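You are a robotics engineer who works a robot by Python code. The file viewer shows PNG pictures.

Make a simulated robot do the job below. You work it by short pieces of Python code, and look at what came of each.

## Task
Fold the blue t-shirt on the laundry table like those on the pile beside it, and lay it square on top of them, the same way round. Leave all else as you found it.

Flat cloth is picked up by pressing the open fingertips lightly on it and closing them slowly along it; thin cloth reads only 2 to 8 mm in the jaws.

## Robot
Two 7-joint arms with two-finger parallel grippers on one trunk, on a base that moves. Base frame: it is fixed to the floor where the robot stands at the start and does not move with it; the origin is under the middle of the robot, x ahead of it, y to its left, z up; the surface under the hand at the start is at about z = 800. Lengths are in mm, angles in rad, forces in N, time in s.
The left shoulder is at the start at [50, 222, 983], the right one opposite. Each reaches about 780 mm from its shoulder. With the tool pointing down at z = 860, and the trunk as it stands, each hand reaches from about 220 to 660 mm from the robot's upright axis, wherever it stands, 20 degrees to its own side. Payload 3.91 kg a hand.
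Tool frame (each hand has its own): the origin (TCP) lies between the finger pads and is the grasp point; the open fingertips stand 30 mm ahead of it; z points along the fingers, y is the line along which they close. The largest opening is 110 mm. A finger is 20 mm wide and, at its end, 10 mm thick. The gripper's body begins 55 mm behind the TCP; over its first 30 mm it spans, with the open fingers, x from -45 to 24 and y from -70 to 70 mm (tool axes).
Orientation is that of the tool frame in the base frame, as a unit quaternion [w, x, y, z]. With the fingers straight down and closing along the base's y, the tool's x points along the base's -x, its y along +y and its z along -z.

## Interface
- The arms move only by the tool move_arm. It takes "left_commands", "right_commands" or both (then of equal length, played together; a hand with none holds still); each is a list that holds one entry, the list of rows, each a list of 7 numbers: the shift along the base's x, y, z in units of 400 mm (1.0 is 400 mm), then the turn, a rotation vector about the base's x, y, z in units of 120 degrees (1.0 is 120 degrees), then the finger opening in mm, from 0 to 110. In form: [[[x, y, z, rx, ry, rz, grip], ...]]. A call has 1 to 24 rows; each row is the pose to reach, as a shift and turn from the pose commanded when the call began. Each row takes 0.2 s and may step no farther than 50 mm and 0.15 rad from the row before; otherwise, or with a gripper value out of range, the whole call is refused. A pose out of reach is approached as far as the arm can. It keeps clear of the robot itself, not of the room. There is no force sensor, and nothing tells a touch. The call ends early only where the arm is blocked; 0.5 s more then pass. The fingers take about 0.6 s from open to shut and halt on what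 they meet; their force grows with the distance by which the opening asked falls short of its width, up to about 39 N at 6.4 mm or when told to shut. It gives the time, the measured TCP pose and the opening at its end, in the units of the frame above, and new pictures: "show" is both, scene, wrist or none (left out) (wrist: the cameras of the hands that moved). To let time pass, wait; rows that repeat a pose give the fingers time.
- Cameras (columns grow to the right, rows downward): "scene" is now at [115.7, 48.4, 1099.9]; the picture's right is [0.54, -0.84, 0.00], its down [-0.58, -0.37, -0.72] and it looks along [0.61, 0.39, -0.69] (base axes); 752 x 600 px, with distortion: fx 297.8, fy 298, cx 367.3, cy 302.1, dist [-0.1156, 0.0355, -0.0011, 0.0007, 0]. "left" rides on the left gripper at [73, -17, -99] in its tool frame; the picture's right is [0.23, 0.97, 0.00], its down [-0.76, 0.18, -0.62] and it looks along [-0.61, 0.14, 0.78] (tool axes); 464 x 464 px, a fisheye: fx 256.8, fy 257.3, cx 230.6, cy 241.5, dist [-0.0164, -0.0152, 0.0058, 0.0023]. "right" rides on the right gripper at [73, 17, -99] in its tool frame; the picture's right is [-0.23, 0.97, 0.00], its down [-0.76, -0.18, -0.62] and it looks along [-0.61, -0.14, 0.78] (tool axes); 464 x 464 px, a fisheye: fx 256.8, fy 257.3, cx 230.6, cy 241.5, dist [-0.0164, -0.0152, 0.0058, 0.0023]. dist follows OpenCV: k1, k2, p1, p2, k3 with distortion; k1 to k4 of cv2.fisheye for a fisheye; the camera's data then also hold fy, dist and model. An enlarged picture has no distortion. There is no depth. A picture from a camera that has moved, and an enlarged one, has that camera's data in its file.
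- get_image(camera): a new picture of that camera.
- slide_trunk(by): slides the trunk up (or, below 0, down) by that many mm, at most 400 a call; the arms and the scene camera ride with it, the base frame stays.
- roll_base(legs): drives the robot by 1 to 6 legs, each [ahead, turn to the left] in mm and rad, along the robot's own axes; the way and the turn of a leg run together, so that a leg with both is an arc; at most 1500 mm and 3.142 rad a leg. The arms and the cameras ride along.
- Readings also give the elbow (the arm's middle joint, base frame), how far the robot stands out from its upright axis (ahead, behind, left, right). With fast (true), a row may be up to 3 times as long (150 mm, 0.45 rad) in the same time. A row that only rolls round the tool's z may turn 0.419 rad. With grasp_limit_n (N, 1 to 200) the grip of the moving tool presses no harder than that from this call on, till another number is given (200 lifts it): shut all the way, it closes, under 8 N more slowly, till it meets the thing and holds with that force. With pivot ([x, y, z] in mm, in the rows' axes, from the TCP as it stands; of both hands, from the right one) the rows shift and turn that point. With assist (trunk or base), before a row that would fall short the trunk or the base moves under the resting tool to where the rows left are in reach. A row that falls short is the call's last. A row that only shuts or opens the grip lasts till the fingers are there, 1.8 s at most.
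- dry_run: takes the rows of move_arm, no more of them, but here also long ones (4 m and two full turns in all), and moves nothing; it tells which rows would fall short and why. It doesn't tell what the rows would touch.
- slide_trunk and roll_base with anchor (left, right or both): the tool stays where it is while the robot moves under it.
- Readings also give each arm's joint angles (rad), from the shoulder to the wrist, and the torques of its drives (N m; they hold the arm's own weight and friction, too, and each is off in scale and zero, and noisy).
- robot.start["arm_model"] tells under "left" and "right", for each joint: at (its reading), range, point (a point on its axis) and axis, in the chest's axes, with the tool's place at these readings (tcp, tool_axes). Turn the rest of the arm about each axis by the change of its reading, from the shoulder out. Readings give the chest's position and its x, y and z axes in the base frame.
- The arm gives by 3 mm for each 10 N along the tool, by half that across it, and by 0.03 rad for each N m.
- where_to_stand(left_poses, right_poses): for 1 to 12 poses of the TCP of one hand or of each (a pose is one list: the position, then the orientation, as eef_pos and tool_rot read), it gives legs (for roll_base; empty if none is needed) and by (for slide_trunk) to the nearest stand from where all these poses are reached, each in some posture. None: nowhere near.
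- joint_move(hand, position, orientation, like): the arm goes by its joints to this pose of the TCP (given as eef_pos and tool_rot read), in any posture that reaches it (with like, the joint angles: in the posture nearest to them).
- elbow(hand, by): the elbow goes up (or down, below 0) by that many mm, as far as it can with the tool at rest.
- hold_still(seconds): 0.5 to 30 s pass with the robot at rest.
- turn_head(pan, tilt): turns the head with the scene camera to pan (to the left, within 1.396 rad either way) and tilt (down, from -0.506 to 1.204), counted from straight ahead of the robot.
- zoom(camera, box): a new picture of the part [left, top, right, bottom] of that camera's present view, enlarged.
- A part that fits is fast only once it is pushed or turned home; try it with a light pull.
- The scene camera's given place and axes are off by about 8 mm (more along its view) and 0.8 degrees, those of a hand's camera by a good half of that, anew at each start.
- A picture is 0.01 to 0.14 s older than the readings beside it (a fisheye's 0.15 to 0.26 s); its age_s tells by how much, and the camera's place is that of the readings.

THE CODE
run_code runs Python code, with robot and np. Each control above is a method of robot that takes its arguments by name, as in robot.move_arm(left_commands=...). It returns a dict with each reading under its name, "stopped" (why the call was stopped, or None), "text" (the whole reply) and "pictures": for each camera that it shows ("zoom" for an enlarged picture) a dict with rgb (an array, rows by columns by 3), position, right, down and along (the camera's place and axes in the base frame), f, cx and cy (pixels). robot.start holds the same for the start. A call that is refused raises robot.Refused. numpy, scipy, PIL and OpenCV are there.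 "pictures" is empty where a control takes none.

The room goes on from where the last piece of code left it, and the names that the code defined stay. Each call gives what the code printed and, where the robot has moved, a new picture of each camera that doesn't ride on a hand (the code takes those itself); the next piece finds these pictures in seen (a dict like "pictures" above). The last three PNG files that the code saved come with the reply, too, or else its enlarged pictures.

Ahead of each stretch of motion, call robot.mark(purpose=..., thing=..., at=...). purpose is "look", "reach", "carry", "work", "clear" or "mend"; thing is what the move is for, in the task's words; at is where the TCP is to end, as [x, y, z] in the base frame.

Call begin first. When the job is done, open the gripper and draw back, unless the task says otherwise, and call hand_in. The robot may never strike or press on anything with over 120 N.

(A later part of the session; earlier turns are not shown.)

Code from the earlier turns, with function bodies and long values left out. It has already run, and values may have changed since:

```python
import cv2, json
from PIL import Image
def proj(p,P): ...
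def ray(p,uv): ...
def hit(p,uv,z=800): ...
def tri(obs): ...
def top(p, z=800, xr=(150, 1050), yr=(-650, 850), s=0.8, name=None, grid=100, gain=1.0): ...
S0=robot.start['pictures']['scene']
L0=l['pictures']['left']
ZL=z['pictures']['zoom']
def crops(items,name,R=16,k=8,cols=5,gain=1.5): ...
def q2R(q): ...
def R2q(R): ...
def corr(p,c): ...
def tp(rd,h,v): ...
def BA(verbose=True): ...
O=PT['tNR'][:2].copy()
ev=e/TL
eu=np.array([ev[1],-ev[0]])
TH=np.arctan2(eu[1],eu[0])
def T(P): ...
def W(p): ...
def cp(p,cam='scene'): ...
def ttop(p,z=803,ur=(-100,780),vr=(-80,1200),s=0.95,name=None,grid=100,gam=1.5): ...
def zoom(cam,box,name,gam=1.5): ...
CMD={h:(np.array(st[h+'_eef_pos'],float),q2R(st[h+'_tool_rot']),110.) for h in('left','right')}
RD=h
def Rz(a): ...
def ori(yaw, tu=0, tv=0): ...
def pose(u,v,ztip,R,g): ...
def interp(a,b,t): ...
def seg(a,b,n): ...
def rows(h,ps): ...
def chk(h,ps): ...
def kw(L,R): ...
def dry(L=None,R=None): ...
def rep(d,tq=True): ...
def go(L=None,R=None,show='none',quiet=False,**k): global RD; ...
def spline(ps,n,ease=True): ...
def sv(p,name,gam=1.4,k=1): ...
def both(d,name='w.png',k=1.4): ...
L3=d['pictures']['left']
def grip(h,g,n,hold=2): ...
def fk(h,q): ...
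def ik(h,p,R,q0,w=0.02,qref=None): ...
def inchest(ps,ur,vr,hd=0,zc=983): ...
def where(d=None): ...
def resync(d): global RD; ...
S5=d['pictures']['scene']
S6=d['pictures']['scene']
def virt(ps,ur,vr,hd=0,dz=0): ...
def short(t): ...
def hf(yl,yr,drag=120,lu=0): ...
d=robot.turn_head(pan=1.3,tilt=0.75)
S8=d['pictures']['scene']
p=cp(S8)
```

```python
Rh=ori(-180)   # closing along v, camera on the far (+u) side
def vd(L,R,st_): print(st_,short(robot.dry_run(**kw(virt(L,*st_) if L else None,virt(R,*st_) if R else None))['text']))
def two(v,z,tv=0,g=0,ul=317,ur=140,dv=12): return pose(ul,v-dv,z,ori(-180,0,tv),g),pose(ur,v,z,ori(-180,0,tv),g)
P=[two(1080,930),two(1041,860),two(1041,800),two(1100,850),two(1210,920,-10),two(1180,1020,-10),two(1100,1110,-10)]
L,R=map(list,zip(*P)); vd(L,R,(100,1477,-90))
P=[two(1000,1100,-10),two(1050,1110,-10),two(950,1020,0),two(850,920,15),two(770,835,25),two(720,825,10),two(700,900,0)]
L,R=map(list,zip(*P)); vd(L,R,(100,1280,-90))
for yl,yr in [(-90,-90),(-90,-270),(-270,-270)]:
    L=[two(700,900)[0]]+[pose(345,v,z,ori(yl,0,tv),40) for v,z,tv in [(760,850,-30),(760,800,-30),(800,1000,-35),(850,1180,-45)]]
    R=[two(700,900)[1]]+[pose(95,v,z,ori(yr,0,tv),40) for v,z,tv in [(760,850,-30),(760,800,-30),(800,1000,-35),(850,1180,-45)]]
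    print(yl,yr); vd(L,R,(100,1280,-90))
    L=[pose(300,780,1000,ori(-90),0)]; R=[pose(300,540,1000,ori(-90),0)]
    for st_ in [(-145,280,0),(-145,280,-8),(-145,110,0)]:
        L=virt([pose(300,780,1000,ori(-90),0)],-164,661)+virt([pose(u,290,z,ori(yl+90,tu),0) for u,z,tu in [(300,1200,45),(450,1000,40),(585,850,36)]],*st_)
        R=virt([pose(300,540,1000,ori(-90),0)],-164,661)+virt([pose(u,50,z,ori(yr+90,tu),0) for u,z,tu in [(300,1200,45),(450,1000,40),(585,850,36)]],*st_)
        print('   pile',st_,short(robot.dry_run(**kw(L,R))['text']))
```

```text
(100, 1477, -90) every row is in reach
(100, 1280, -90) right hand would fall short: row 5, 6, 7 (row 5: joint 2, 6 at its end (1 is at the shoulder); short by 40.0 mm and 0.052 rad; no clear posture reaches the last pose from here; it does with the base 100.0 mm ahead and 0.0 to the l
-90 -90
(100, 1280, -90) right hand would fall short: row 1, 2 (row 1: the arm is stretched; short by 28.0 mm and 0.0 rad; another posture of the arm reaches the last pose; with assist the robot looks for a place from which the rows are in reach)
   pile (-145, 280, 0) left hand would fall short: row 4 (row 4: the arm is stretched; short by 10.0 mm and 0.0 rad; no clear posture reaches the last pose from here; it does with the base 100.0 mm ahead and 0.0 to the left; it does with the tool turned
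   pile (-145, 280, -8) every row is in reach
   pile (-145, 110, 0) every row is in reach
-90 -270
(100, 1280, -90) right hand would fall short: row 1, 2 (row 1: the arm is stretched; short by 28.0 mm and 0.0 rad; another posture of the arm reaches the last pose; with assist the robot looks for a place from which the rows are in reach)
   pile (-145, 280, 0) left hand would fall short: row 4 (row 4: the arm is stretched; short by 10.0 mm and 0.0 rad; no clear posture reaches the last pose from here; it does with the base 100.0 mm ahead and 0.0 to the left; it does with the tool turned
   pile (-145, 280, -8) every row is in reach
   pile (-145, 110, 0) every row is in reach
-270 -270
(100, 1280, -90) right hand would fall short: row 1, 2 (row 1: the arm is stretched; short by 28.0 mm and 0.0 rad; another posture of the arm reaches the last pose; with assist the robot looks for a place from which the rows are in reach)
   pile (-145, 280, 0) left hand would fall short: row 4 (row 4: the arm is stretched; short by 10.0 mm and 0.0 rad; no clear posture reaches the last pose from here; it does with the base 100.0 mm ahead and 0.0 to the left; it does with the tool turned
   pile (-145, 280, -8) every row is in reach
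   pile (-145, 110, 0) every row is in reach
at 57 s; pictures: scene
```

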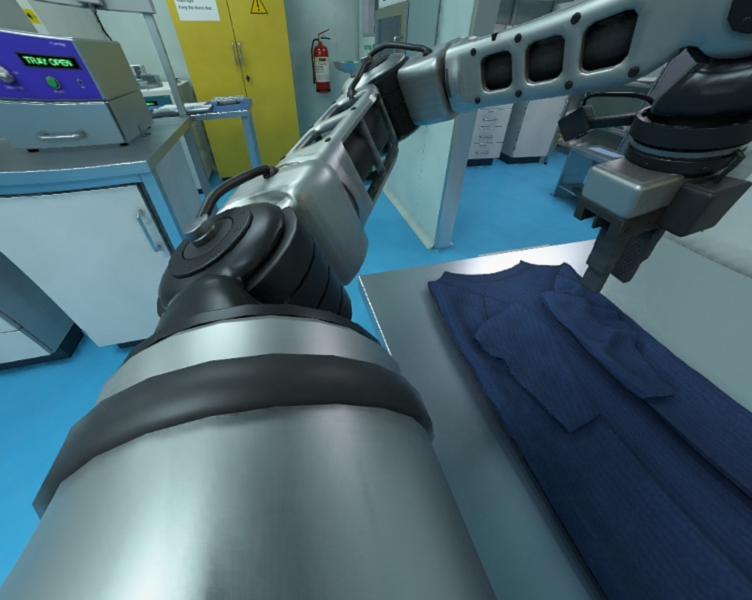

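```python
a=cp(ZL,'left'); b=cp(L3,'left')
for n,u1,u2 in [('L knee outer disc',(361,205),(161/1.4,247/1.4)),('R knee inner disc',(247,165),(143/1.4,342/1.4)),('L wheel hub',(408,85),(127/1.4,158/1.4))]:
    X,e=tri([(a,u1),(b,u2)]); print(n,X.round(0),e)
x,y,h0=RD['robot x, y, heading']
def inrob(P): return (Rz(-h0)@(P-np.array([x,y,0]))).round(0)
for uv in [(267,520),(323,520),(394,520),(446,520),(295,490),(420,491)]: print(uv,inrob(hit(cp(S6),uv,415)))
print([inrob(hit(b,uv,110))for uv in []],[hit(b,(np.array(uv)/1.4),110).round(0) for uv in [(88,165),(163,165),(127,145),(127,187)]])
Image.fromarray(L3['rgb'][80:320,0:160]).resize((640,960),Image.BICUBIC).save('z1.png')
```

```text
L knee outer disc [164. 157. 385.] [array([ 0.8, -1.9]), array([1. , 1.1])]
R knee inner disc [163. -71. 400.] [array([ 0.1, -1.1]), array([0.4, 0.4])]
L wheel hub [-119.  182.   43.] [array([-1.9,  4.2]), array([-1.4, -1.3])]
(267, 520) [150. 173. 415.]
(323, 520) [153.  64. 415.]
(394, 520) [154. -73. 415.]
(446, 520) [ 152. -173.  415.]
(295, 490) [205. 125. 415.]
(420, 491) [ 204. -128.  415.]
[] [array([-198.,  155.,  110.]), array([ 26., 212., 110.]), array([-88., 236., 110.]), array([-60., 126., 110.])]
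at 57 s; pictures: z1.png
```

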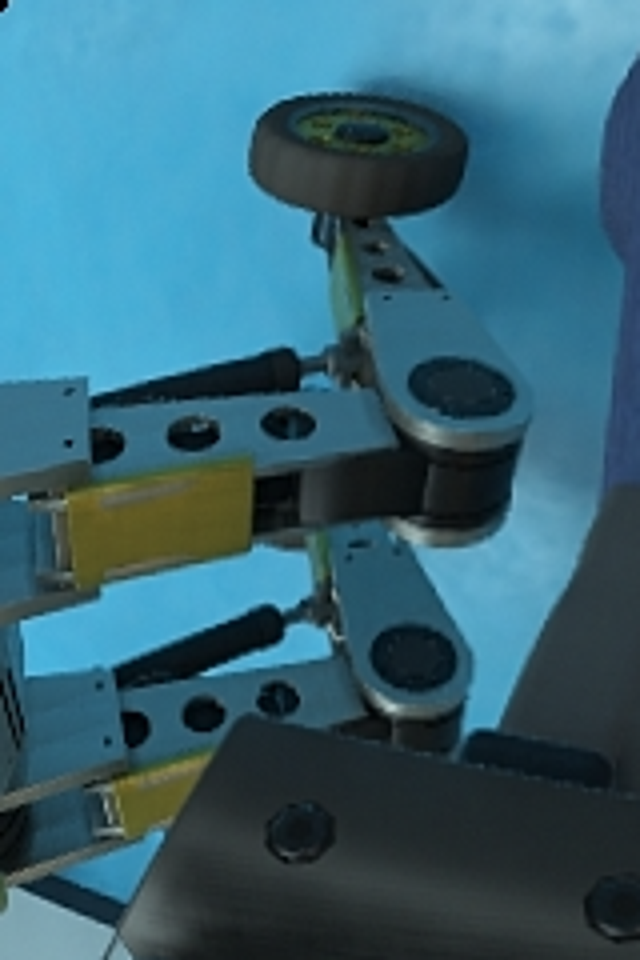

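```python
ST=(10,1473,-79)
pl,pr=two(1060,935,g=54)
tl,tr=virt([pl,pr],*ST)
robot.mark(purpose='reach',thing='shoulders of the blue t-shirt',at=list(map(float,pr[0])))
L=spline([CMD['left'],tl],8); R=spline([CMD['right'],tr],8)
print(chk('left',L),chk('right',R))
L=spline([CMD['left'],tl],10); R=spline([CMD['right'],tr],10)
t=robot.dry_run(**kw(L,R))['text']; print(t)
assert 'every row' in t
d=go(L,R)
robot.turn_head(pan=0.0,tilt=0.8)
u0,v0,h0=where(d); print(u0,v0,h0)
R1=-334-u0   # negative: reverse arc
legs=[[float(R1*(np.pi/2-h0)),float(np.pi/2-h0)],[float(1129-(v0+R1)),0.]]
print(legs)
d=robot.roll_base(legs=legs); resync(d); print(d['text']); print(where(d))
```

```text
(np.float64(14.1), 0.038) (np.float64(47.1), 0.028)
every row is in reach
left tip [311.3 885.8 935.1] err [1.1 0.2 0.1] g 53.9 elbow [ 101. 1064. 1068.] q [1.953, 0.719, -1.571, 1.468, 1.838, -1.848, -0.977] tq [12.09, -2.48, 5.48, -1.82, -0.05, -0.26, -0.18]
right tip [267.3 715.2 935.2] err [0.7 1.4 0.2] g 54.1 elbow [ 156.  451. 1109.] q [1.998, 0.028, -1.574, 1.234, -1.166, 1.716, -0.148] tq [12.83, 2.86, 4.94, -3.18, 0.08, 0.26, 0.17]
t 59.9 stopped None chest [207.9, 156.3, 981.7] base [210.2, 155.7, 0.218]
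-163.42047537601135 660.9898816628147 0.009682882926323716
[[-266.2939891392189, 1.5611134438685728], [638.5896429611739, 0.0]]
t: 69.1
left_eef_pos: [-357.4, 1003.0, 963.2]
left_tool_rot: [0.0, -0.005, 1.0, 0.0]
left_gripper_width: 53.9
left_joint angles: [1.951, 0.721, -1.567, 1.471, 1.838, -1.85, -0.969]
left_joint torques: [12.23, -0.96, 4.82, -1.07, -0.2, -0.08, -0.09]
left_elbow: [-495.1, 762.8, 1067.7]
right_eef_pos: [-181.6, 990.5, 965.0]
right_tool_rot: [0.0, -0.004, 1.0, 0.0]
right_gripper_width: 54.1
right_joint angles: [1.998, 0.03, -1.574, 1.236, -1.166, 1.716, -0.147]
right_joint torques: [13.0, 2.35, 4.65, -2.98, -0.01, 0.21, 0.2]
right_elbow: [97.4, 933.2, 1104.7]
trunk travel left (down, up): [-224.0, 258.0]
robot x, y, heading: [-45.1, 577.1, 1.77]
stands out: [537.0, 293.0, 466.0, 293.0]
chest position: [-47.3, 577.2, 981.8]
chest axes: [[-0.1939, 0.981, 0.0003], [-0.981, -0.1939, 0.0], [0.0001, -0.0003, 1.0]]
head pan, tilt: [0.002, 0.799]
cut short: leg 1
(np.float64(-326.0496863898035), np.float64(1126.0788943528926), np.float64(1.5616828829263238))
at 69 s; pictures: scene
```

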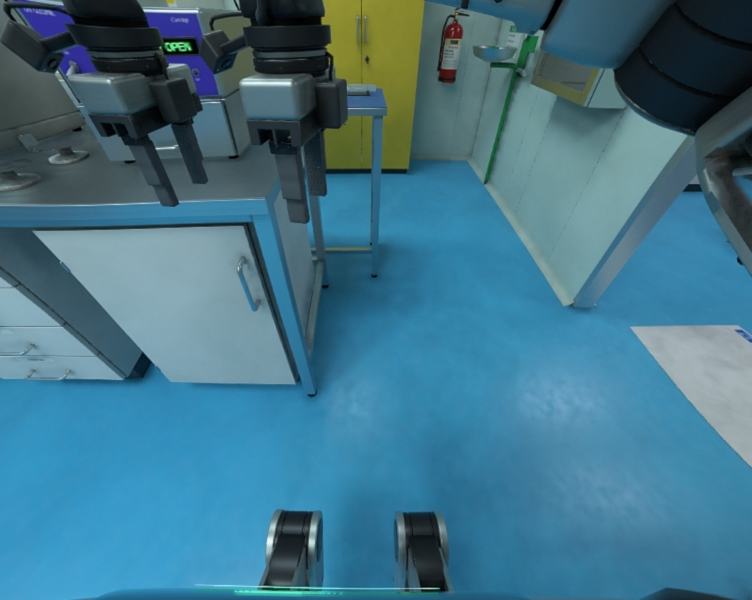

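```python
print({k:v for k,v in d.items() if k not in('pictures','text') and 'joint' not in k})
S9=d['pictures']['scene']; p=cp(S9)
print('foot',T(hit(p,(312,396),0)).round(0))
for n,u1,u2 in [('top corner',(268,199),(147,163)),('instr foot R',(232,157),(112,149)),('instr foot L',(128,161),(36,150))]:
    X,e=tri([(p,u1),(cp(S8),u2)]); print(n,T(X).round(0),e)
print('mat',T(hit(p,(631,327),0)).round(0),T(hit(p,(751,467),0)).round(0))
```

```text
{'stopped': None, 't': 69.1, 'left_eef_pos': [-357.4, 1003.0, 963.2], 'left_tool_rot': [0.0, -0.005, 1.0, 0.0], 'left_gripper_width': 53.9, 'left_elbow': [-495.1, 762.8, 1067.7], 'right_eef_pos': [-181.6, 990.5, 965.0], 'right_tool_rot': [0.0, -0.004, 1.0, 0.0], 'right_gripper_width': 54.1, 'right_elbow': [97.4, 933.2, 1104.7], 'trunk travel left (down, up)': [-224.0, 258.0], 'robot x, y, heading': [-45.1, 577.1, 1.77], 'stands out': [537.0, 293.0, 466.0, 293.0], 'chest position': [-47.3, 577.2, 981.8], 'chest axes': [[-0.1939, 0.981, 0.0003], [-0.981, -0.1939, 0.0], [0.0001, -0.0003, 1.0]], 'head pan, tilt': [0.002, 0.799], 'cut short': 'leg 1'}
foot [-517. 1792.    0.]
top corner [-497. 1781.  835.] [array([-1.1,  0.5]), array([ 0.7, -0.4])]
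instr foot R [-638. 1957.  850.] [array([-7. ,  3.2]), array([ 5.2, -2.4])]
instr foot L [-860. 1936.  863.] [array([1.9, 1.1]), array([-2.1, -1. ])]
mat [1069. 2125.    0.] [1064. 1486.    0.]
at 69 s; pictures: none, as the robot has not moved
```

```python
u0,v0,h0=where(d)
Ra=(10-u0)/np.sin(h0)
v1=v0+Ra*(1-np.cos(h0))
legs=[[float(1473-v1),0.],[float(Ra*h0),float(-h0)],[0.,float(np.radians(-79))]]
if abs(legs[0][0])<15: legs=legs[1:]; 
print(legs,v1)
d=robot.roll_base(legs=legs); resync(d); print(d['text']); print(where(d),np.degrees(where(d)[2]))
S10=d['pictures']['scene']; ttop(cp(S10),name='t1.png',grid=50);
```

```text
[[524.8248375233483, -1.5616828829263238], [0.0, -1.3788101090755203]] 1459.0798817614489
t: 76.7
left_eef_pos: [606.8, 622.8, 964.0]
left_tool_rot: [-0.001, 0.995, 0.104, 0.001]
left_gripper_width: 53.9
left_joint angles: [1.95, 0.721, -1.566, 1.471, 1.836, -1.852, -0.965]
left_joint torques: [12.14, -1.14, 4.95, -1.18, -0.08, -0.04, -0.11]
left_elbow: [696.4, 882.6, 1068.1]
right_eef_pos: [431.1, 599.0, 966.4]
right_tool_rot: [0.0, 0.995, 0.101, 0.001]
right_gripper_width: 54.1
right_joint angles: [1.998, 0.03, -1.574, 1.237, -1.168, 1.714, -0.147]
right_joint torques: [13.41, 1.69, 4.59, -3.79, 0.03, 0.26, 0.11]
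right_elbow: [147.1, 601.6, 1105.3]
trunk travel left (down, up): [-224.0, 258.0]
robot x, y, heading: [218.6, 977.5, -1.174]
stands out: [537.0, 293.0, 466.0, 293.0]
chest position: [220.1, 979.5, 983.2]
chest axes: [[0.3822, -0.9241, 0.0], [0.9241, 0.3822, -0.0001], [0.0, 0.0, 1.0]]
head pan, tilt: [0.002, 0.799]
cut short: leg 1
(np.float64(14.757413159165187), np.float64(1463.2856126979152), np.float64(-1.382317117073676)) -79.20093675701295
at 77 s; pictures: scene, t1.png
```

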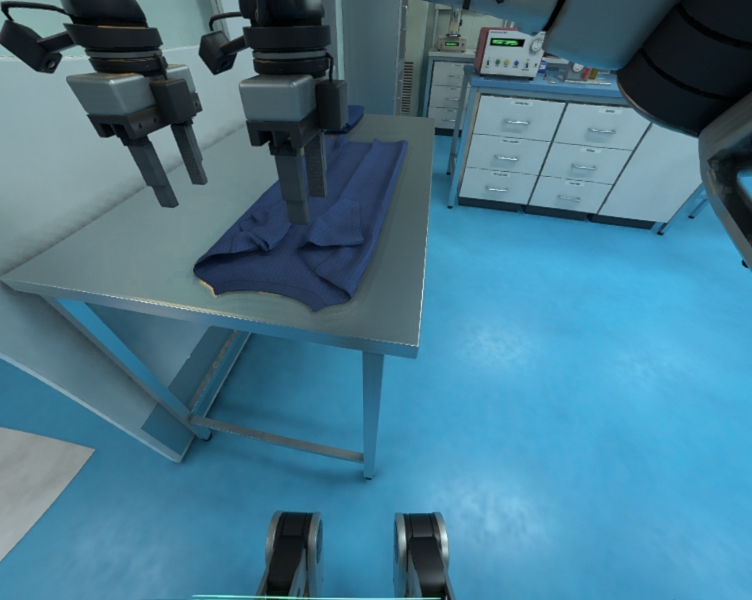

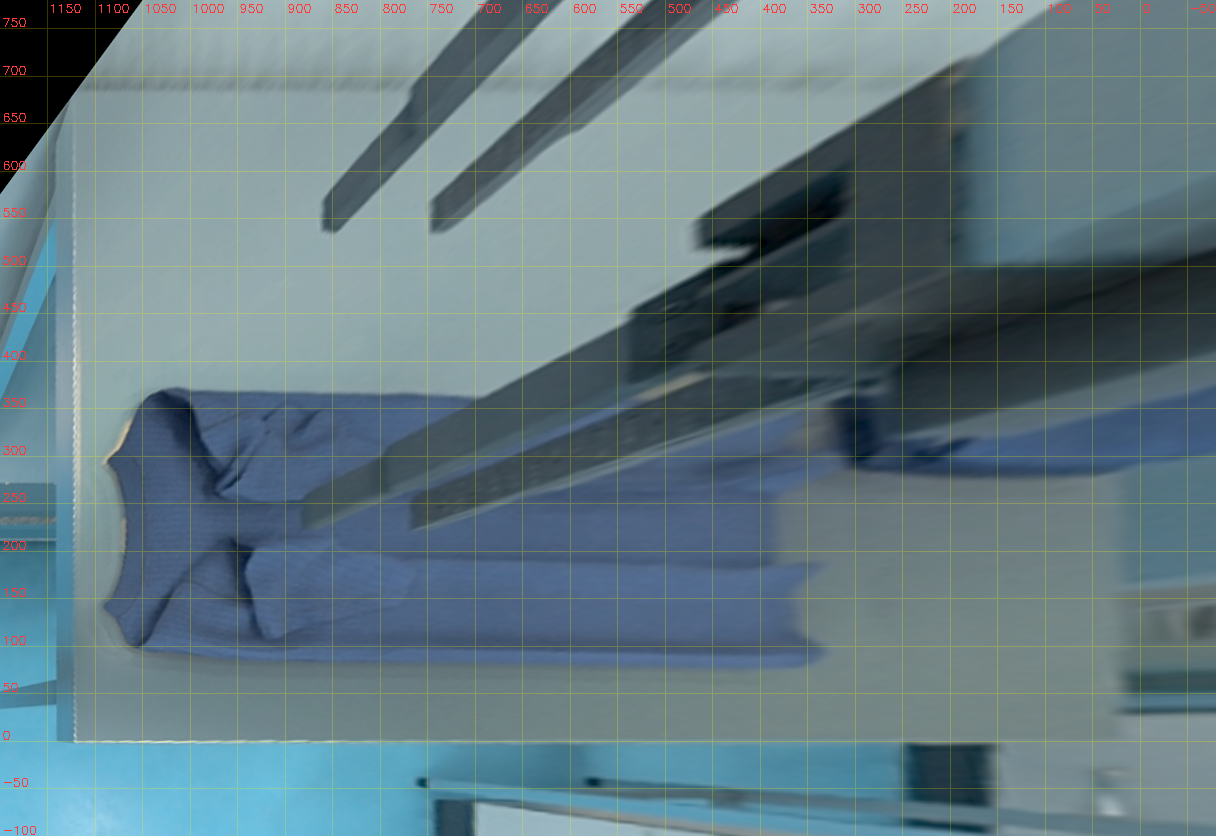

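```python
Lp=robot.get_image(camera='left')['pictures']['left']; Rp=robot.get_image(camera='right')['pictures']['right']
Image.fromarray(np.hstack([sv(Lp,None,k=1.4),sv(Rp,None,k=1.4)])).save('w.png')
a=ttop(cp(Lp,'left'),z=803,ur=(50,420),vr=(830,1140),s=2,grid=50,gam=1.7); b=ttop(cp(Rp,'right'),z=803,ur=(50,420),vr=(830,1140),s=2,grid=50,gam=1.7)
Image.fromarray(np.hstack([a,b])).save('t1.png')
Zs=zoom('scene',[180,180,390,330],'z1.png',gam=1.6)
```

```text
at 77 s; pictures: w.png, t1.png, z1.png
```

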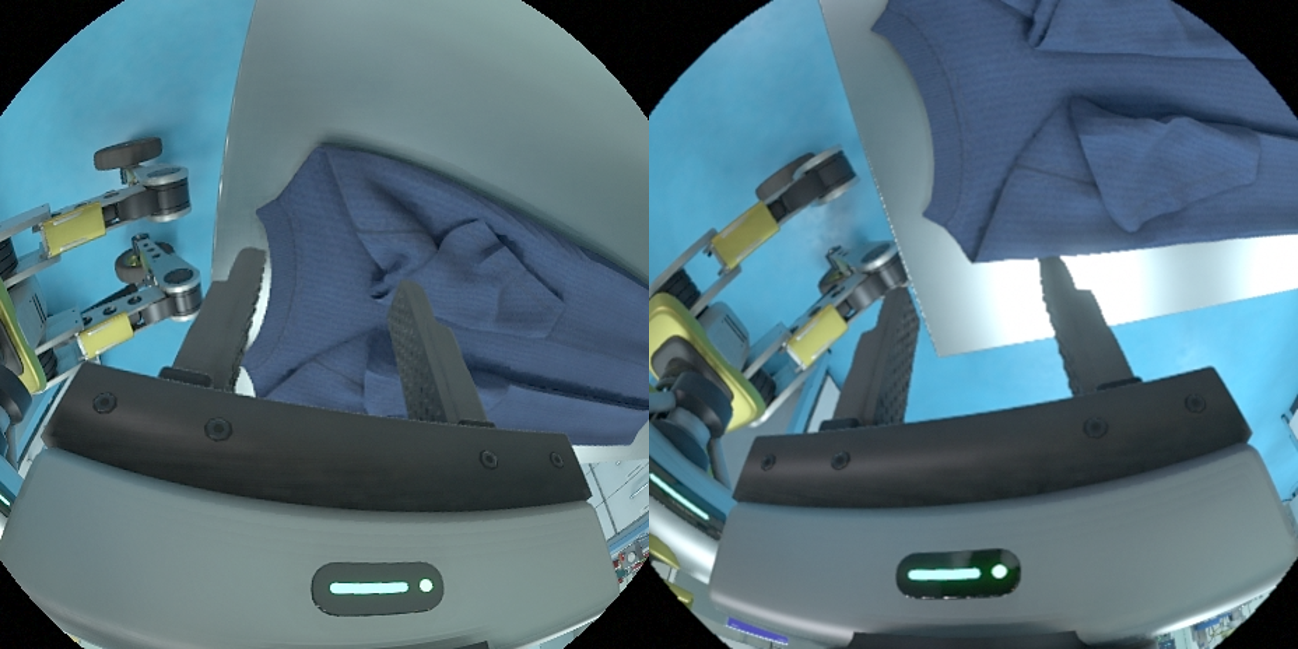

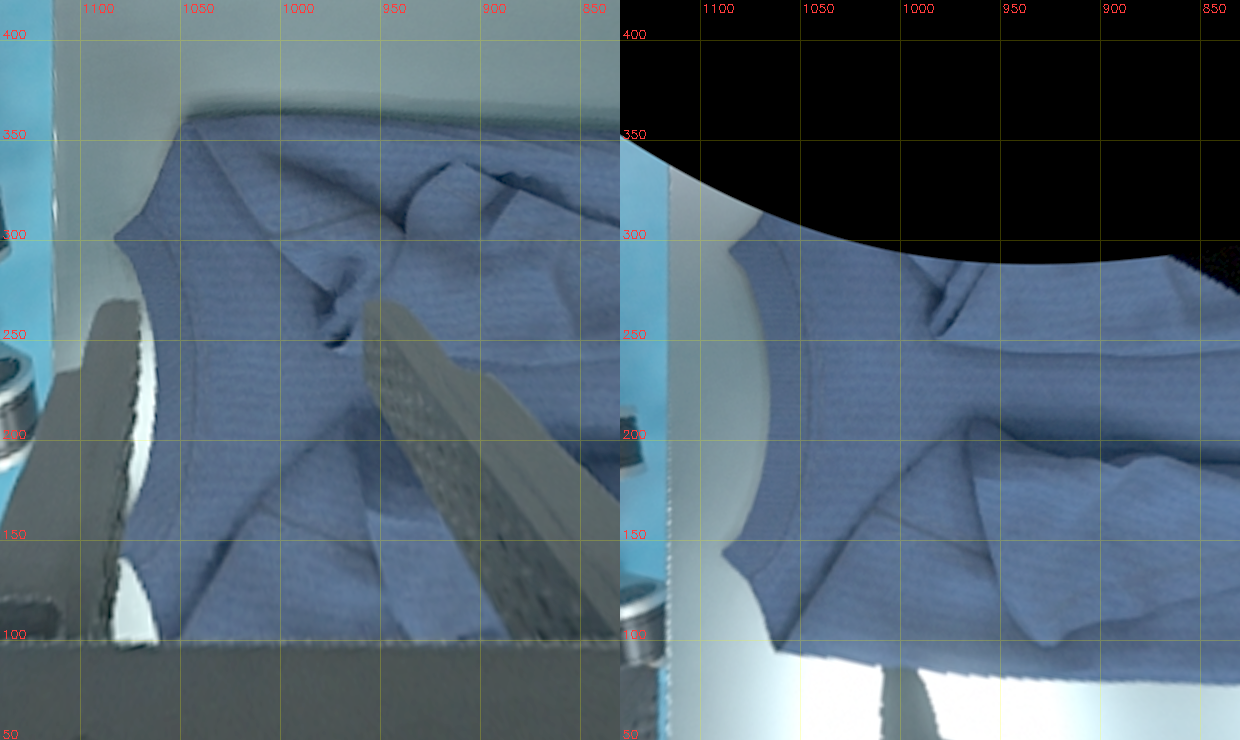

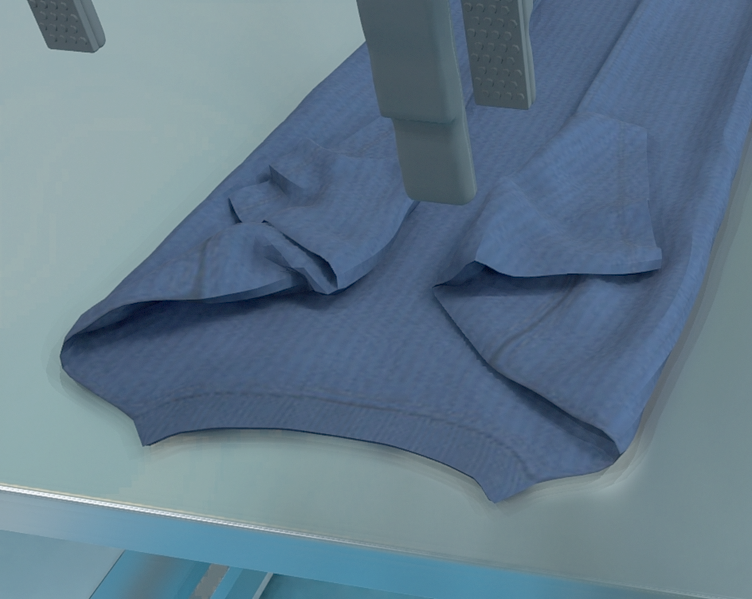

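```python
Zs=zoom('scene',[320,110,420,190],'z1.png',gam=1.6)
Zq=zoom('left',[380,200,464,330],'z2.png',gam=1.6)
```

```text
at 77 s; pictures: z1.png, z2.png
```

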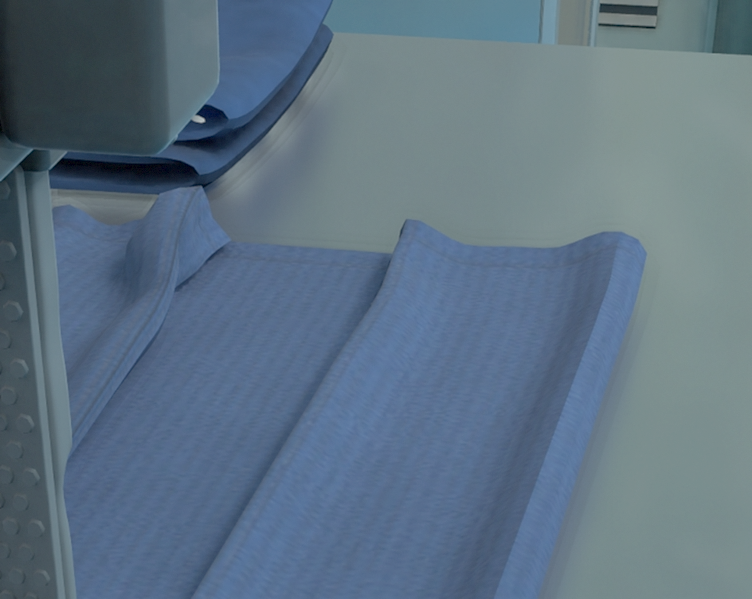

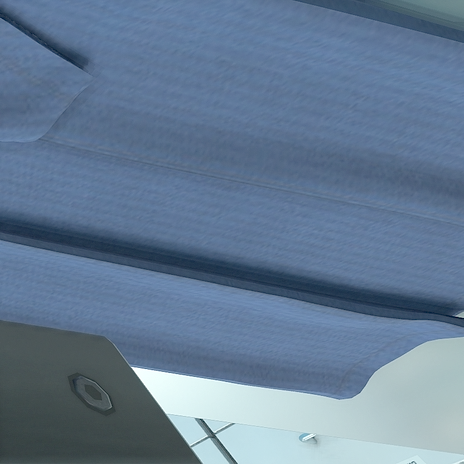

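```python
def side(h,pitch,roll=0,fw=0):
    if h=='right': return ori(-90,90-pitch)@Rz(np.radians(roll))
    return ori(-270,-(90-pitch))@Rz(-np.radians(roll))
def sp(v,z,pitch,roll,g=0,ul=324,ur=128,dl=0): return pose(ul,v+dl,z,side('left',pitch,roll),g),pose(ur,v,z,side('right',pitch,roll),g)
P=[(pose(230,965,830,ori(-265),0),pose(60,1120,900,side('right',60),80)),(pose(230,965,800,ori(-270),0),pose(40,1168,840,side('right',45),80)),(pose(230,1102,800,ori(-270),0),pose(40,1168,840,side('right',45),80)),
   (pose(300,1130,880,side('left',65),60),pose(40,1168,840,side('right',45),80)),sp(1168,795,40,0,80,400,50),sp(1168,795,40,0,80),sp(1170,880,20,30),sp(1170,1000,5,60),sp(1160,1110,0,85)]
L,R=map(list,zip(*P)); print(short(robot.dry_run(**kw(L,R))['text']))
P=[(pose(330,1000,950,ori(-265),0),pose(60,1000,950,side('right',60),80)),sp(1000,1000,20,30),sp(1040,1110,0,85),sp(940,1030,5,110),sp(850,930,15,145),sp(770,845,35,178),sp(750,830,40,180)]
L,R=map(list,zip(*P)); vd(L,R,(48,1277,-79))
P=[(pose(330,1000,950,ori(-265),0),pose(60,1000,950,side('right',60),80)),sp(1000,1000,20,30),sp(1100,1110,0,85),sp(1160,1110,0,85)]
L,R=map(list,zip(*P)); vd(L,R,(48,1277,-79))
```

```text
every row is in reach
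(48, 1277, -79) right hand would fall short: row 3 (row 3: joint 4 at its end (1 is at the shoulder); short by 33.0 mm and 0.349 rad; another posture of the arm reaches the last pose; with assist the robot looks for a place from which the rows ar
(48, 1277, -79) right hand would fall short: row 3, 4 (row 3: joint 4 at its end (1 is at the shoulder); short by 123.0 mm and 0.96 rad; no clear posture reaches the last pose from here; it does with the base 100.0 mm ahead and 0.0 to the left an
at 77 s; pictures: scene
```

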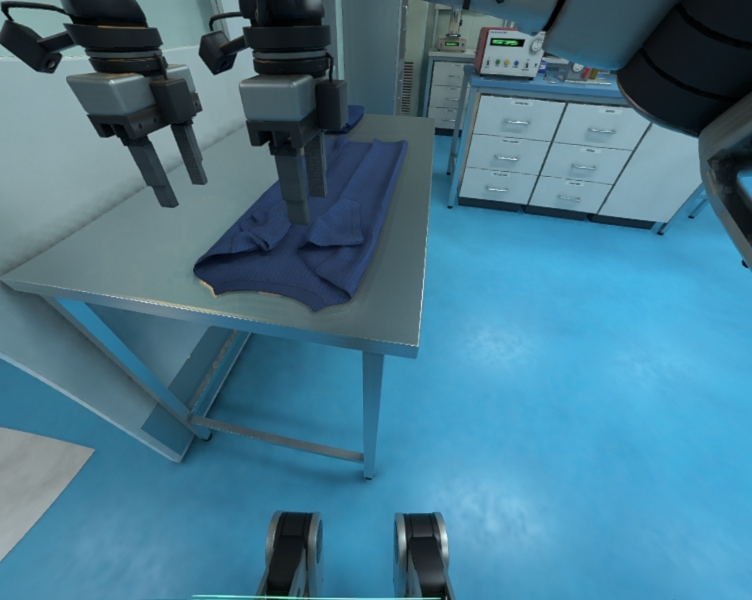

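```python
Rd=ori(-270)
a0=pose(230,962,811,Rd,0); a1=pose(230,962,799.5,Rd,0); a2=pose(230,1100,799.5,Rd,0)
wR=pose(35,1168,815,side('right',40),80)
robot.mark(purpose='reach',thing='collar end of the blue t-shirt',at=list(map(float,a1[0])))
L=spline([CMD['left'],pose(235,966,860,ori(-262),0),a0],16)+seg(a0,a1,3)
R=spline([CMD['right'],pose(70,1130,890,side('right',62),70),wR],19)
t=robot.dry_run(**kw(L,R))['text']; print(t,chk('left',L),chk('right',R))
assert 'every row' in t
d=go(L,R,show='wrist'); both(d)
```

```text
every row is in reach (np.float64(23.3), 0.121) (np.float64(24.3), 0.159)
Traceback (most recent call last):
  File "code46", line 10, in <module>
    d=go(L,R,show='wrist'); both(d)
  File "code12", line 39, in go
    d=robot.move_arm(**kw(L,R),show=show,**k); RD=d
Refused: row 4 steps farther than a row can; nothing moved
at 77 s; pictures: scene
```

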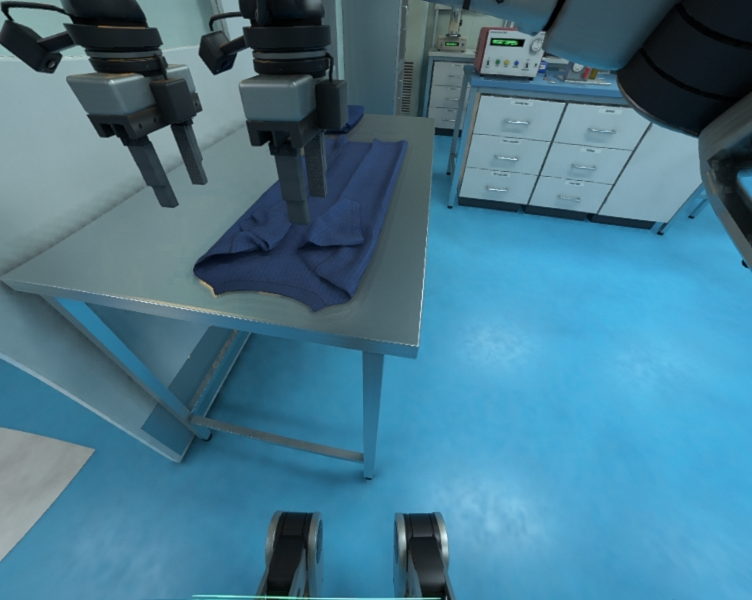

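```python
L=spline([CMD['left'],pose(235,966,860,ori(-262),0),a0],18)+seg(a0,a1,3)
R=spline([CMD['right'],pose(70,1130,890,side('right',62),70),wR],21)
print(chk('left',L),chk('right',R))
d=go(L,R,show='wrist'); both(d)
```

```text
(np.float64(21.6), 0.107) (np.float64(21.9), 0.143)
left tip [229.5 961.1 800.5] err [-0.3 -1.   1. ] g 0.2 elbow [ 390. 1199. 1005.] q [1.656, 0.408, -1.574, 1.262, 1.635, -1.625, -2.471] tq [11.84, -0.21, 3.9, -0.49, -0.22, 0.04, -0.11]
right tip [  37.  1165.9  812.9] err [ 2.4 -1.6 -2.1] g 80.2 elbow [-420. 1187.  936.] q [1.232, 1.098, -1.34, 2.508, -1.71, 0.778, -1.58] tq [7.4, 2.0, 4.6, 0.26, 0.04, -0.63, 0.15]
t 81.5 stopped None chest [219.5, 979.3, 981.5] base [218.6, 977.5, -1.174]
at 81 s; pictures: scene, w.png
```

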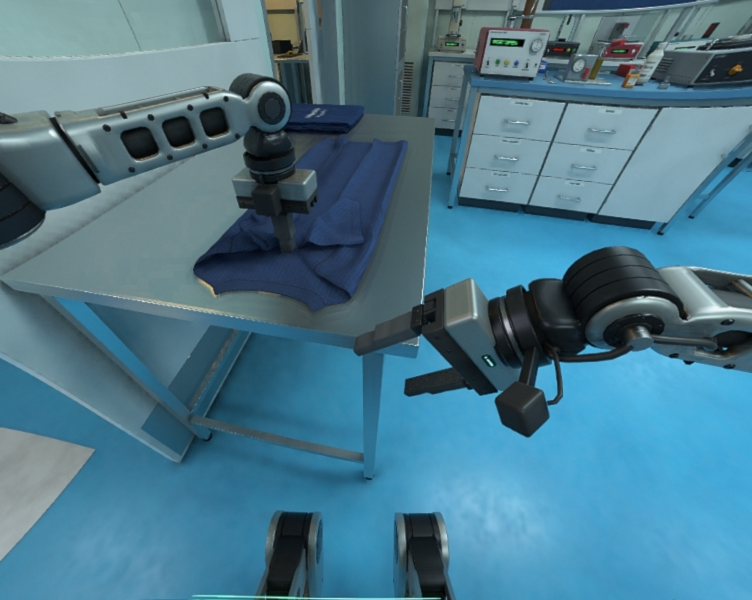

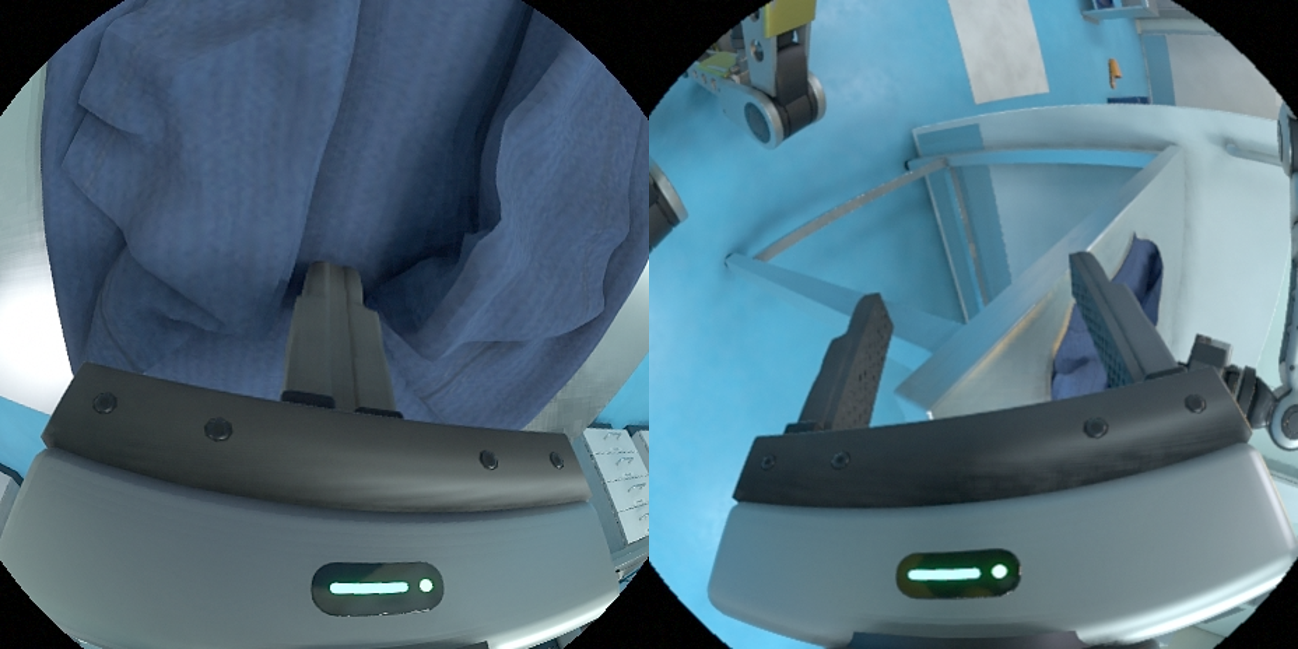

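```python
a1=pose(230,963,798,Rd,0); a2=pose(230,1100,798,Rd,0)
robot.mark(purpose='work',thing='slide the collar end of the blue t-shirt over the table end',at=list(map(float,a2[0])))
L=[a1]+spline([a1,a2],10)
d=go(L,None,show='both'); 
Rp=robot.get_image(camera='right')['pictures']['right']
Image.fromarray(np.hstack([sv(d['pictures']['left'],None,k=1.4),sv(Rp,None,k=1.4)])).save('w.png')
Zs=zoom('scene',[130,220,390,420],'z1.png',gam=1.6)
```

```text
left tip [ 229.8 1098.8  801.5] err [ 0.  -1.2  3.5] g 0.2 elbow [ 467. 1258. 1006.] q [1.669, 0.737, -1.548, 1.963, 1.663, -1.621, -2.098] tq [7.7, 0.17, 2.9, 0.21, 0.55, -0.4, -0.14]
right tip [  36.7 1166.1  813. ] err [ 2.1 -1.5 -2. ] g 80.2 elbow [-420. 1187.  936.] q [1.23, 1.1, -1.34, 2.51, -1.712, 0.778, -1.58] tq [7.91, 1.71, 4.38, -0.1, 0.09, -0.58, 0.17]
t 84.1 stopped None chest [219.4, 979.2, 981.4] base [218.5, 977.5, -1.174]
at 85 s; pictures: scene, w.png, z1.png
```

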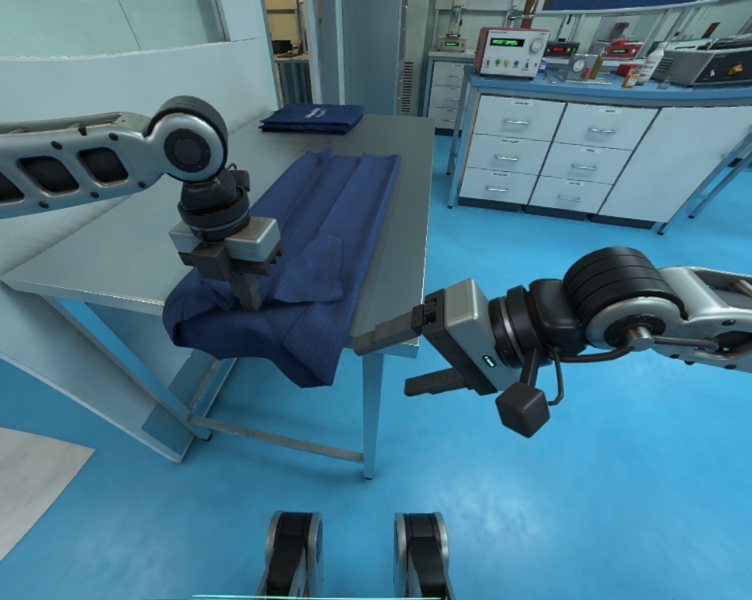

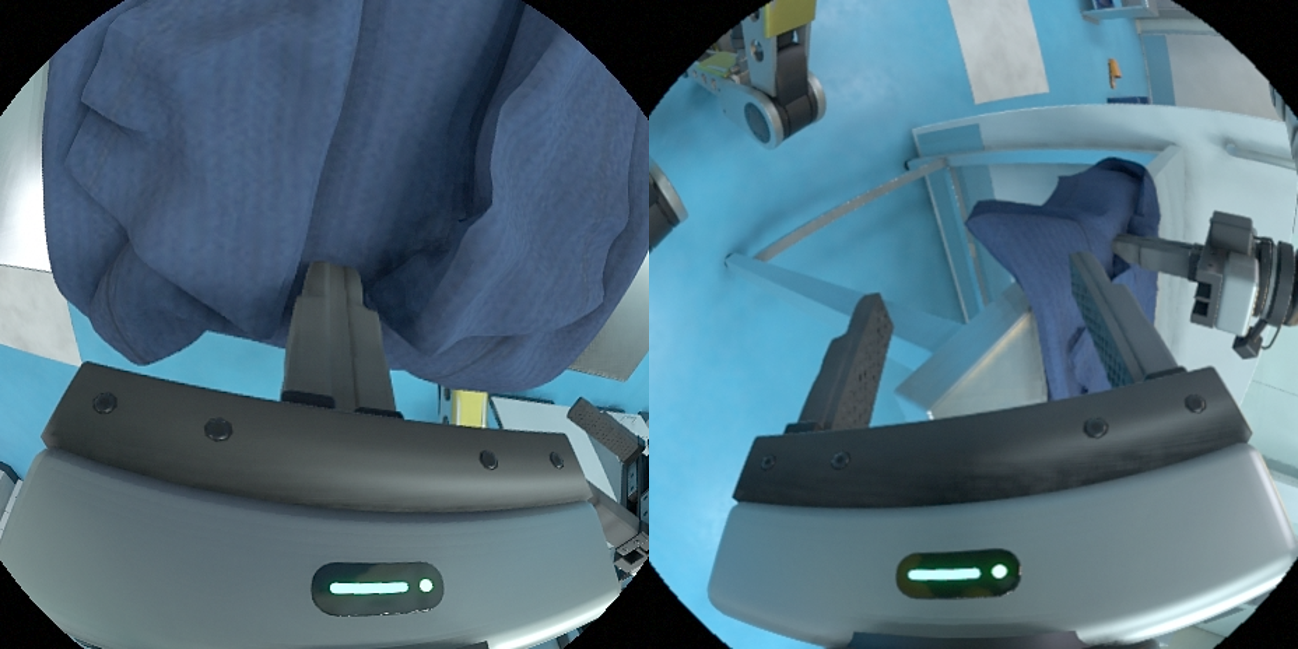

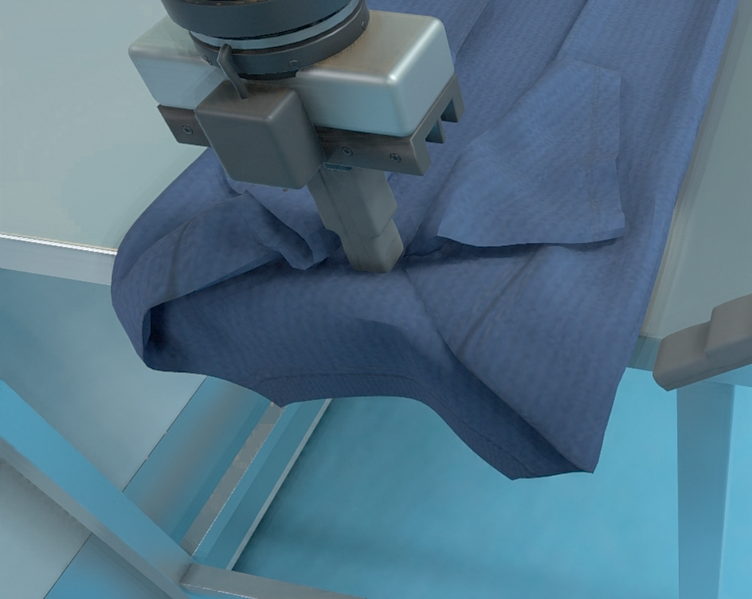

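```python
Zr=zoom('right',[210,90,390,270],'z2.png',gam=1.7)
a=cp(Zs); b=cp(Zr,'right')
im=sv(Zr,None,gam=1.7,k=2)
# epipolar lines of scene points
for n,uv in [('nearC',(593,471)),('nearNeck',(513,479)),('farC',(145,360)),('farNeck',(281,406)),('nearSeam',(456,354)),('farSeam',(160,302))]:
    r_=ray(a,uv); ts=np.arange(300,520,10); P=a['position']+ts[:,None]*r_; q=proj(b,P)*2
    for t_,x,Pw in zip(ts,q,P):
        cv2.circle(im,(int(x[0]),int(x[1])),2,(255,255,0),-1)
        if t_%40==0: cv2.putText(im,n[:6]+str(int(t_)),(int(x[0])+3,int(x[1])),0,0.4,(255,60,60),1)
Image.fromarray(im).save('z3.png')
```

```text
at 85 s; pictures: z2.png, z3.png
```

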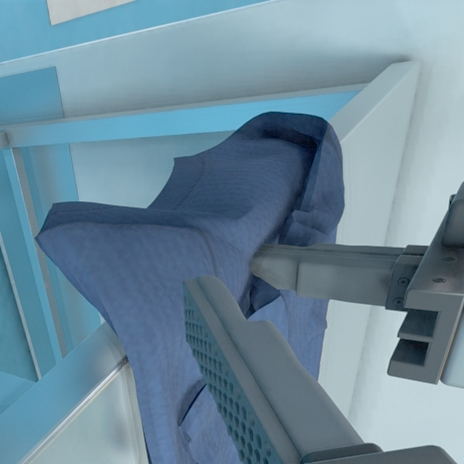

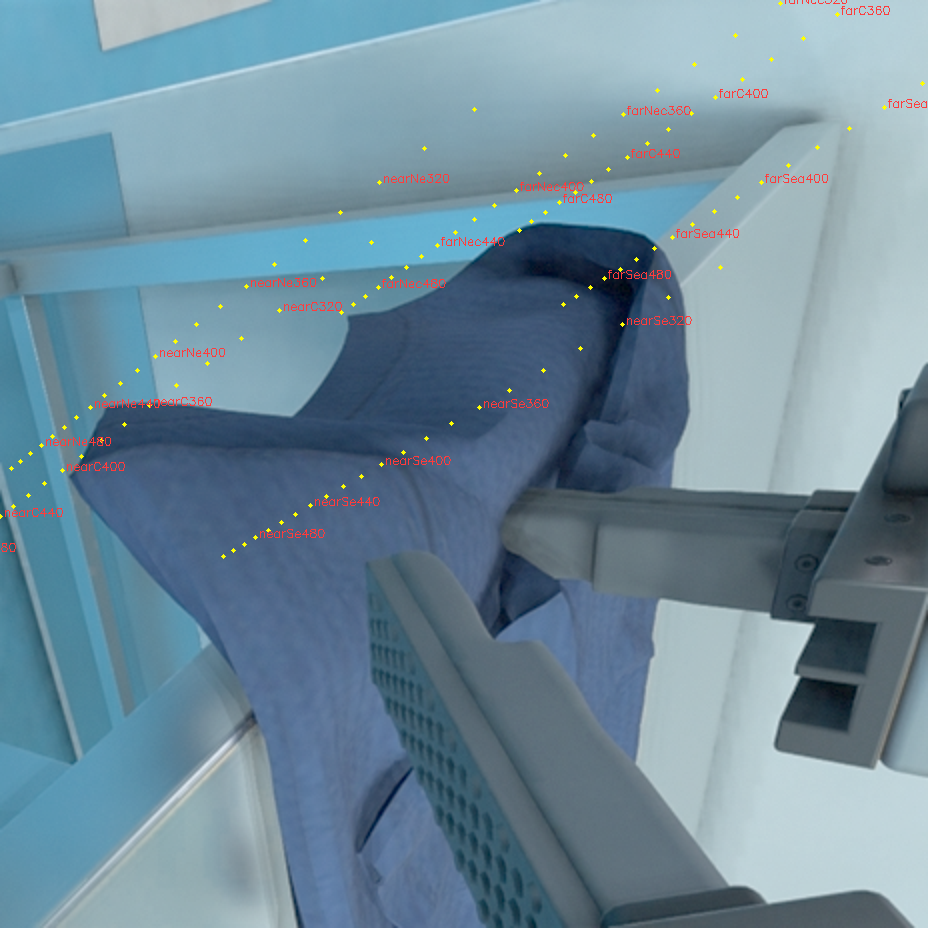

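```python
for n,u1,u2 in [('nearC',(593,471),(35,237)),('nearNeck',(513,479),(53,202)),('farC',(145,360),(262,116)),('farNeck',(281,406),(174,158)),('nearSeam',(456,354),(196,228)),('farSeam',(160,302),(325,125))]:
    X,e=tri([(a,u1),(b,u2)]); print(n,T(X).round(0),e)
ttop(cp(d['pictures']['scene']),name='t1.png',grid=50,vr=(300,1250),ur=(-50,500),s=1.2);
```

```text
nearC [ 100. 1167.  752.] [array([ 0.3, -1.7]), array([-1. , -1.6])]
nearNeck [ 144. 1166.  726.] [array([ 0.3, -1.8]), array([-0.9, -1.5])]
farC [ 345. 1153.  758.] [array([ 0.5, -1.3]), array([-0.4, -0.9])]
farNeck [ 289. 1144.  718.] [array([ 0.6, -1.9]), array([-0.7, -1.4])]
nearSeam [ 170. 1143.  794.] [array([-0.2,  0.6]), array([0.2, 0.5])]
farSeam [ 310. 1151.  810.] [array([-0.1,  0.3]), array([0.1, 0.2])]
at 85 s; pictures: t1.png
```

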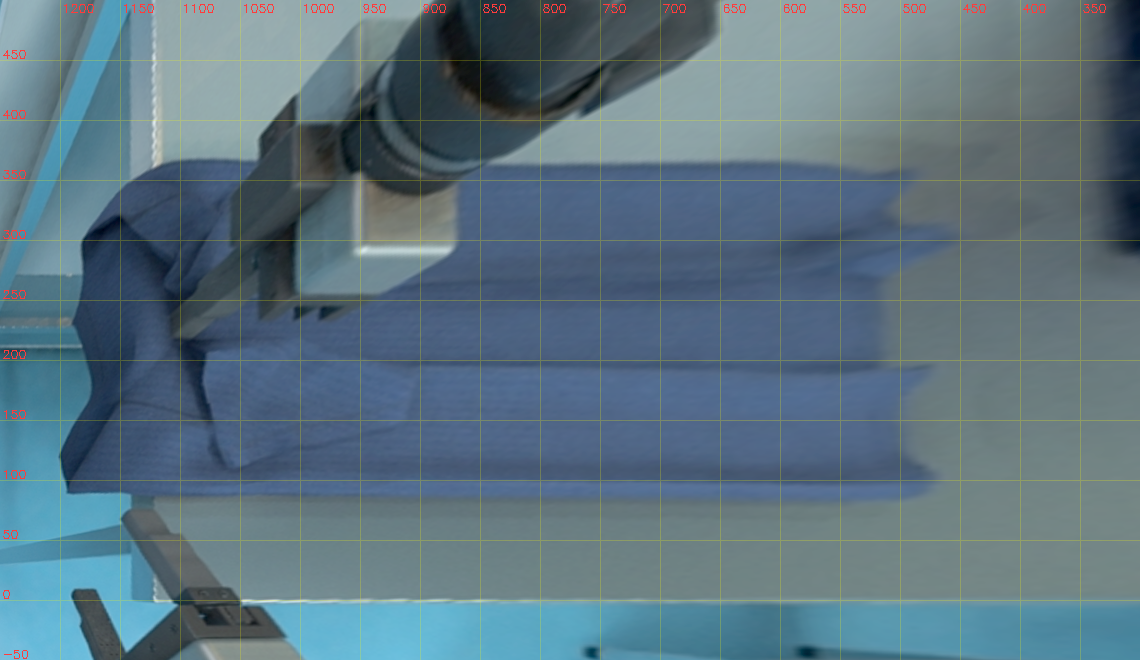

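```python
def boxpts(x,y,z,n=5):
    return np.array([[a,b,c] for a in np.linspace(*x,n) for b in np.linspace(*y,n) for c in np.linspace(*z,n)])
def handpts(h,g):
    s=-17 if h=='left' else 17
    th=np.linspace(0,2*np.pi,16)
    return {'f+':np.vstack([boxpts((-10,10),(g/2,g/2+10),(-5,30)),boxpts((-11,11),(g/2,g/2+17),(-55,-5))]),'f-':np.vstack([boxpts((-10,10),(-g/2-10,-g/2),(-5,30)),boxpts((-11,11),(-g/2-17,-g/2),(-55,-5))]),
      'body':np.vstack([boxpts((-45,24),(-70,70),(-85,-55),8),boxpts((-45,30),(-70,70),(-120,-85),6)]),'cam':boxpts((58,112),(s-25,s+25),(-135,-85)),
      'wrist':np.array([[55*np.cos(t),55*np.sin(t),z] for t in th for z in(-130,-160,-190,-230)])}
def clear(h,ps,box=((0,690),(0,1117),(759,801))):
    p,R,g=ps; out={}
    lo=np.array([b[0] for b in box]); hi=np.array([b[1] for b in box])
    for k,P in handpts(h,g).items():
        Q=p+P@R.T; Q=np.c_[(Q[:,:2]-O)@eu,(Q[:,:2]-O)@ev,Q[:,2]]
        dd=np.maximum(lo-Q,Q-hi); out[k]=float(np.where((dd>0).any(1),np.linalg.norm(np.maximum(dd,0),axis=1),dd.max(1)).min().round(0))
    return out
def sideY(h,pitch,roll=0,yaw=0):  # yaw>0: fingers turn toward -v
    return Rz(np.radians(-yaw if h=='right' else yaw))@side(h,pitch,roll)
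def lowpose(h,u,v,z,R,g):  # place the lower finger's pad tip at (u,v,z)
    s=-1 if R[2,1]>0 else 1
    tip=W([u,v,z])-s*g/2*R[:,1]; return (tip-30*R[:,2],R,float(g))
Rr=sideY('right',25,0,20)
r0=lowpose('right',70,1141,764,Rr,70); r1=lowpose('right',128,1141,764,Rr,70); r2=lowpose('right',129,1156,796,Rr,30); r3=lowpose('right',129,1161,803,Rr,0)
for x in (r0,r1,r2,r3): print(clear('right',x),T(x[0]).round(0))
R=spline([CMD['right'],r0,r1],12); print(min(min(clear('right',x).values()) for x in R),chk('right',R))
print(robot.dry_run(**kw(None,R+[r2,r3]))['text'])
Rl=sideY('left',25,-15,15)
l0=lowpose('left',385,1133,768,Rl,70); l1=lowpose('left',322,1133,768,Rl,70); l2=lowpose('left',322,1150,797,Rl,30); l3=lowpose('left',323,1157,804,sideY('left',25,-5,15),0)
for x in (l0,l1,l2,l3): print(clear('left',x),T(x[0]).round(0))
```

```text
{'f+': 27.0, 'f-': 15.0, 'body': 18.0, 'cam': 116.0, 'wrist': 92.0} [  58. 1145.  808.]
{'f+': 27.0, 'f-': 15.0, 'body': 8.0, 'cam': 116.0, 'wrist': 51.0} [ 116. 1145.  808.]
{'f+': 34.0, 'f-': 30.0, 'body': 28.0, 'cam': 138.0, 'wrist': 74.0} [ 109. 1163.  822.]
{'f+': 35.0, 'f-': 35.0, 'body': 34.0, 'cam': 142.0, 'wrist': 78.0} [ 103. 1170.  816.]
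7.0 (np.float64(15.8), 0.075)
right hand would fall short: row 1, 2, 3, 4, 5, 6, 7, 8 (row 1: joint 4 at its end (1 is at the shoulder); short by 3.0 mm and 0.07 rad; the last pose is in reach with the trunk moved by 50.0 mm; with assist the robot looks for a place from which the rows are in reach)
{'f+': 35.0, 'f-': 5.0, 'body': 8.0, 'cam': 23.0, 'wrist': 42.0} [ 395. 1145.  811.]
{'f+': 35.0, 'f-': 5.0, 'body': 8.0, 'cam': 23.0, 'wrist': 42.0} [ 332. 1145.  811.]
{'f+': 37.0, 'f-': 22.0, 'body': 22.0, 'cam': 35.0, 'wrist': 59.0} [ 341. 1159.  823.]
{'f+': 31.0, 'f-': 30.0, 'body': 38.0, 'cam': 19.0, 'wrist': 56.0} [ 349. 1164.  817.]
at 85 s; pictures: scene
```

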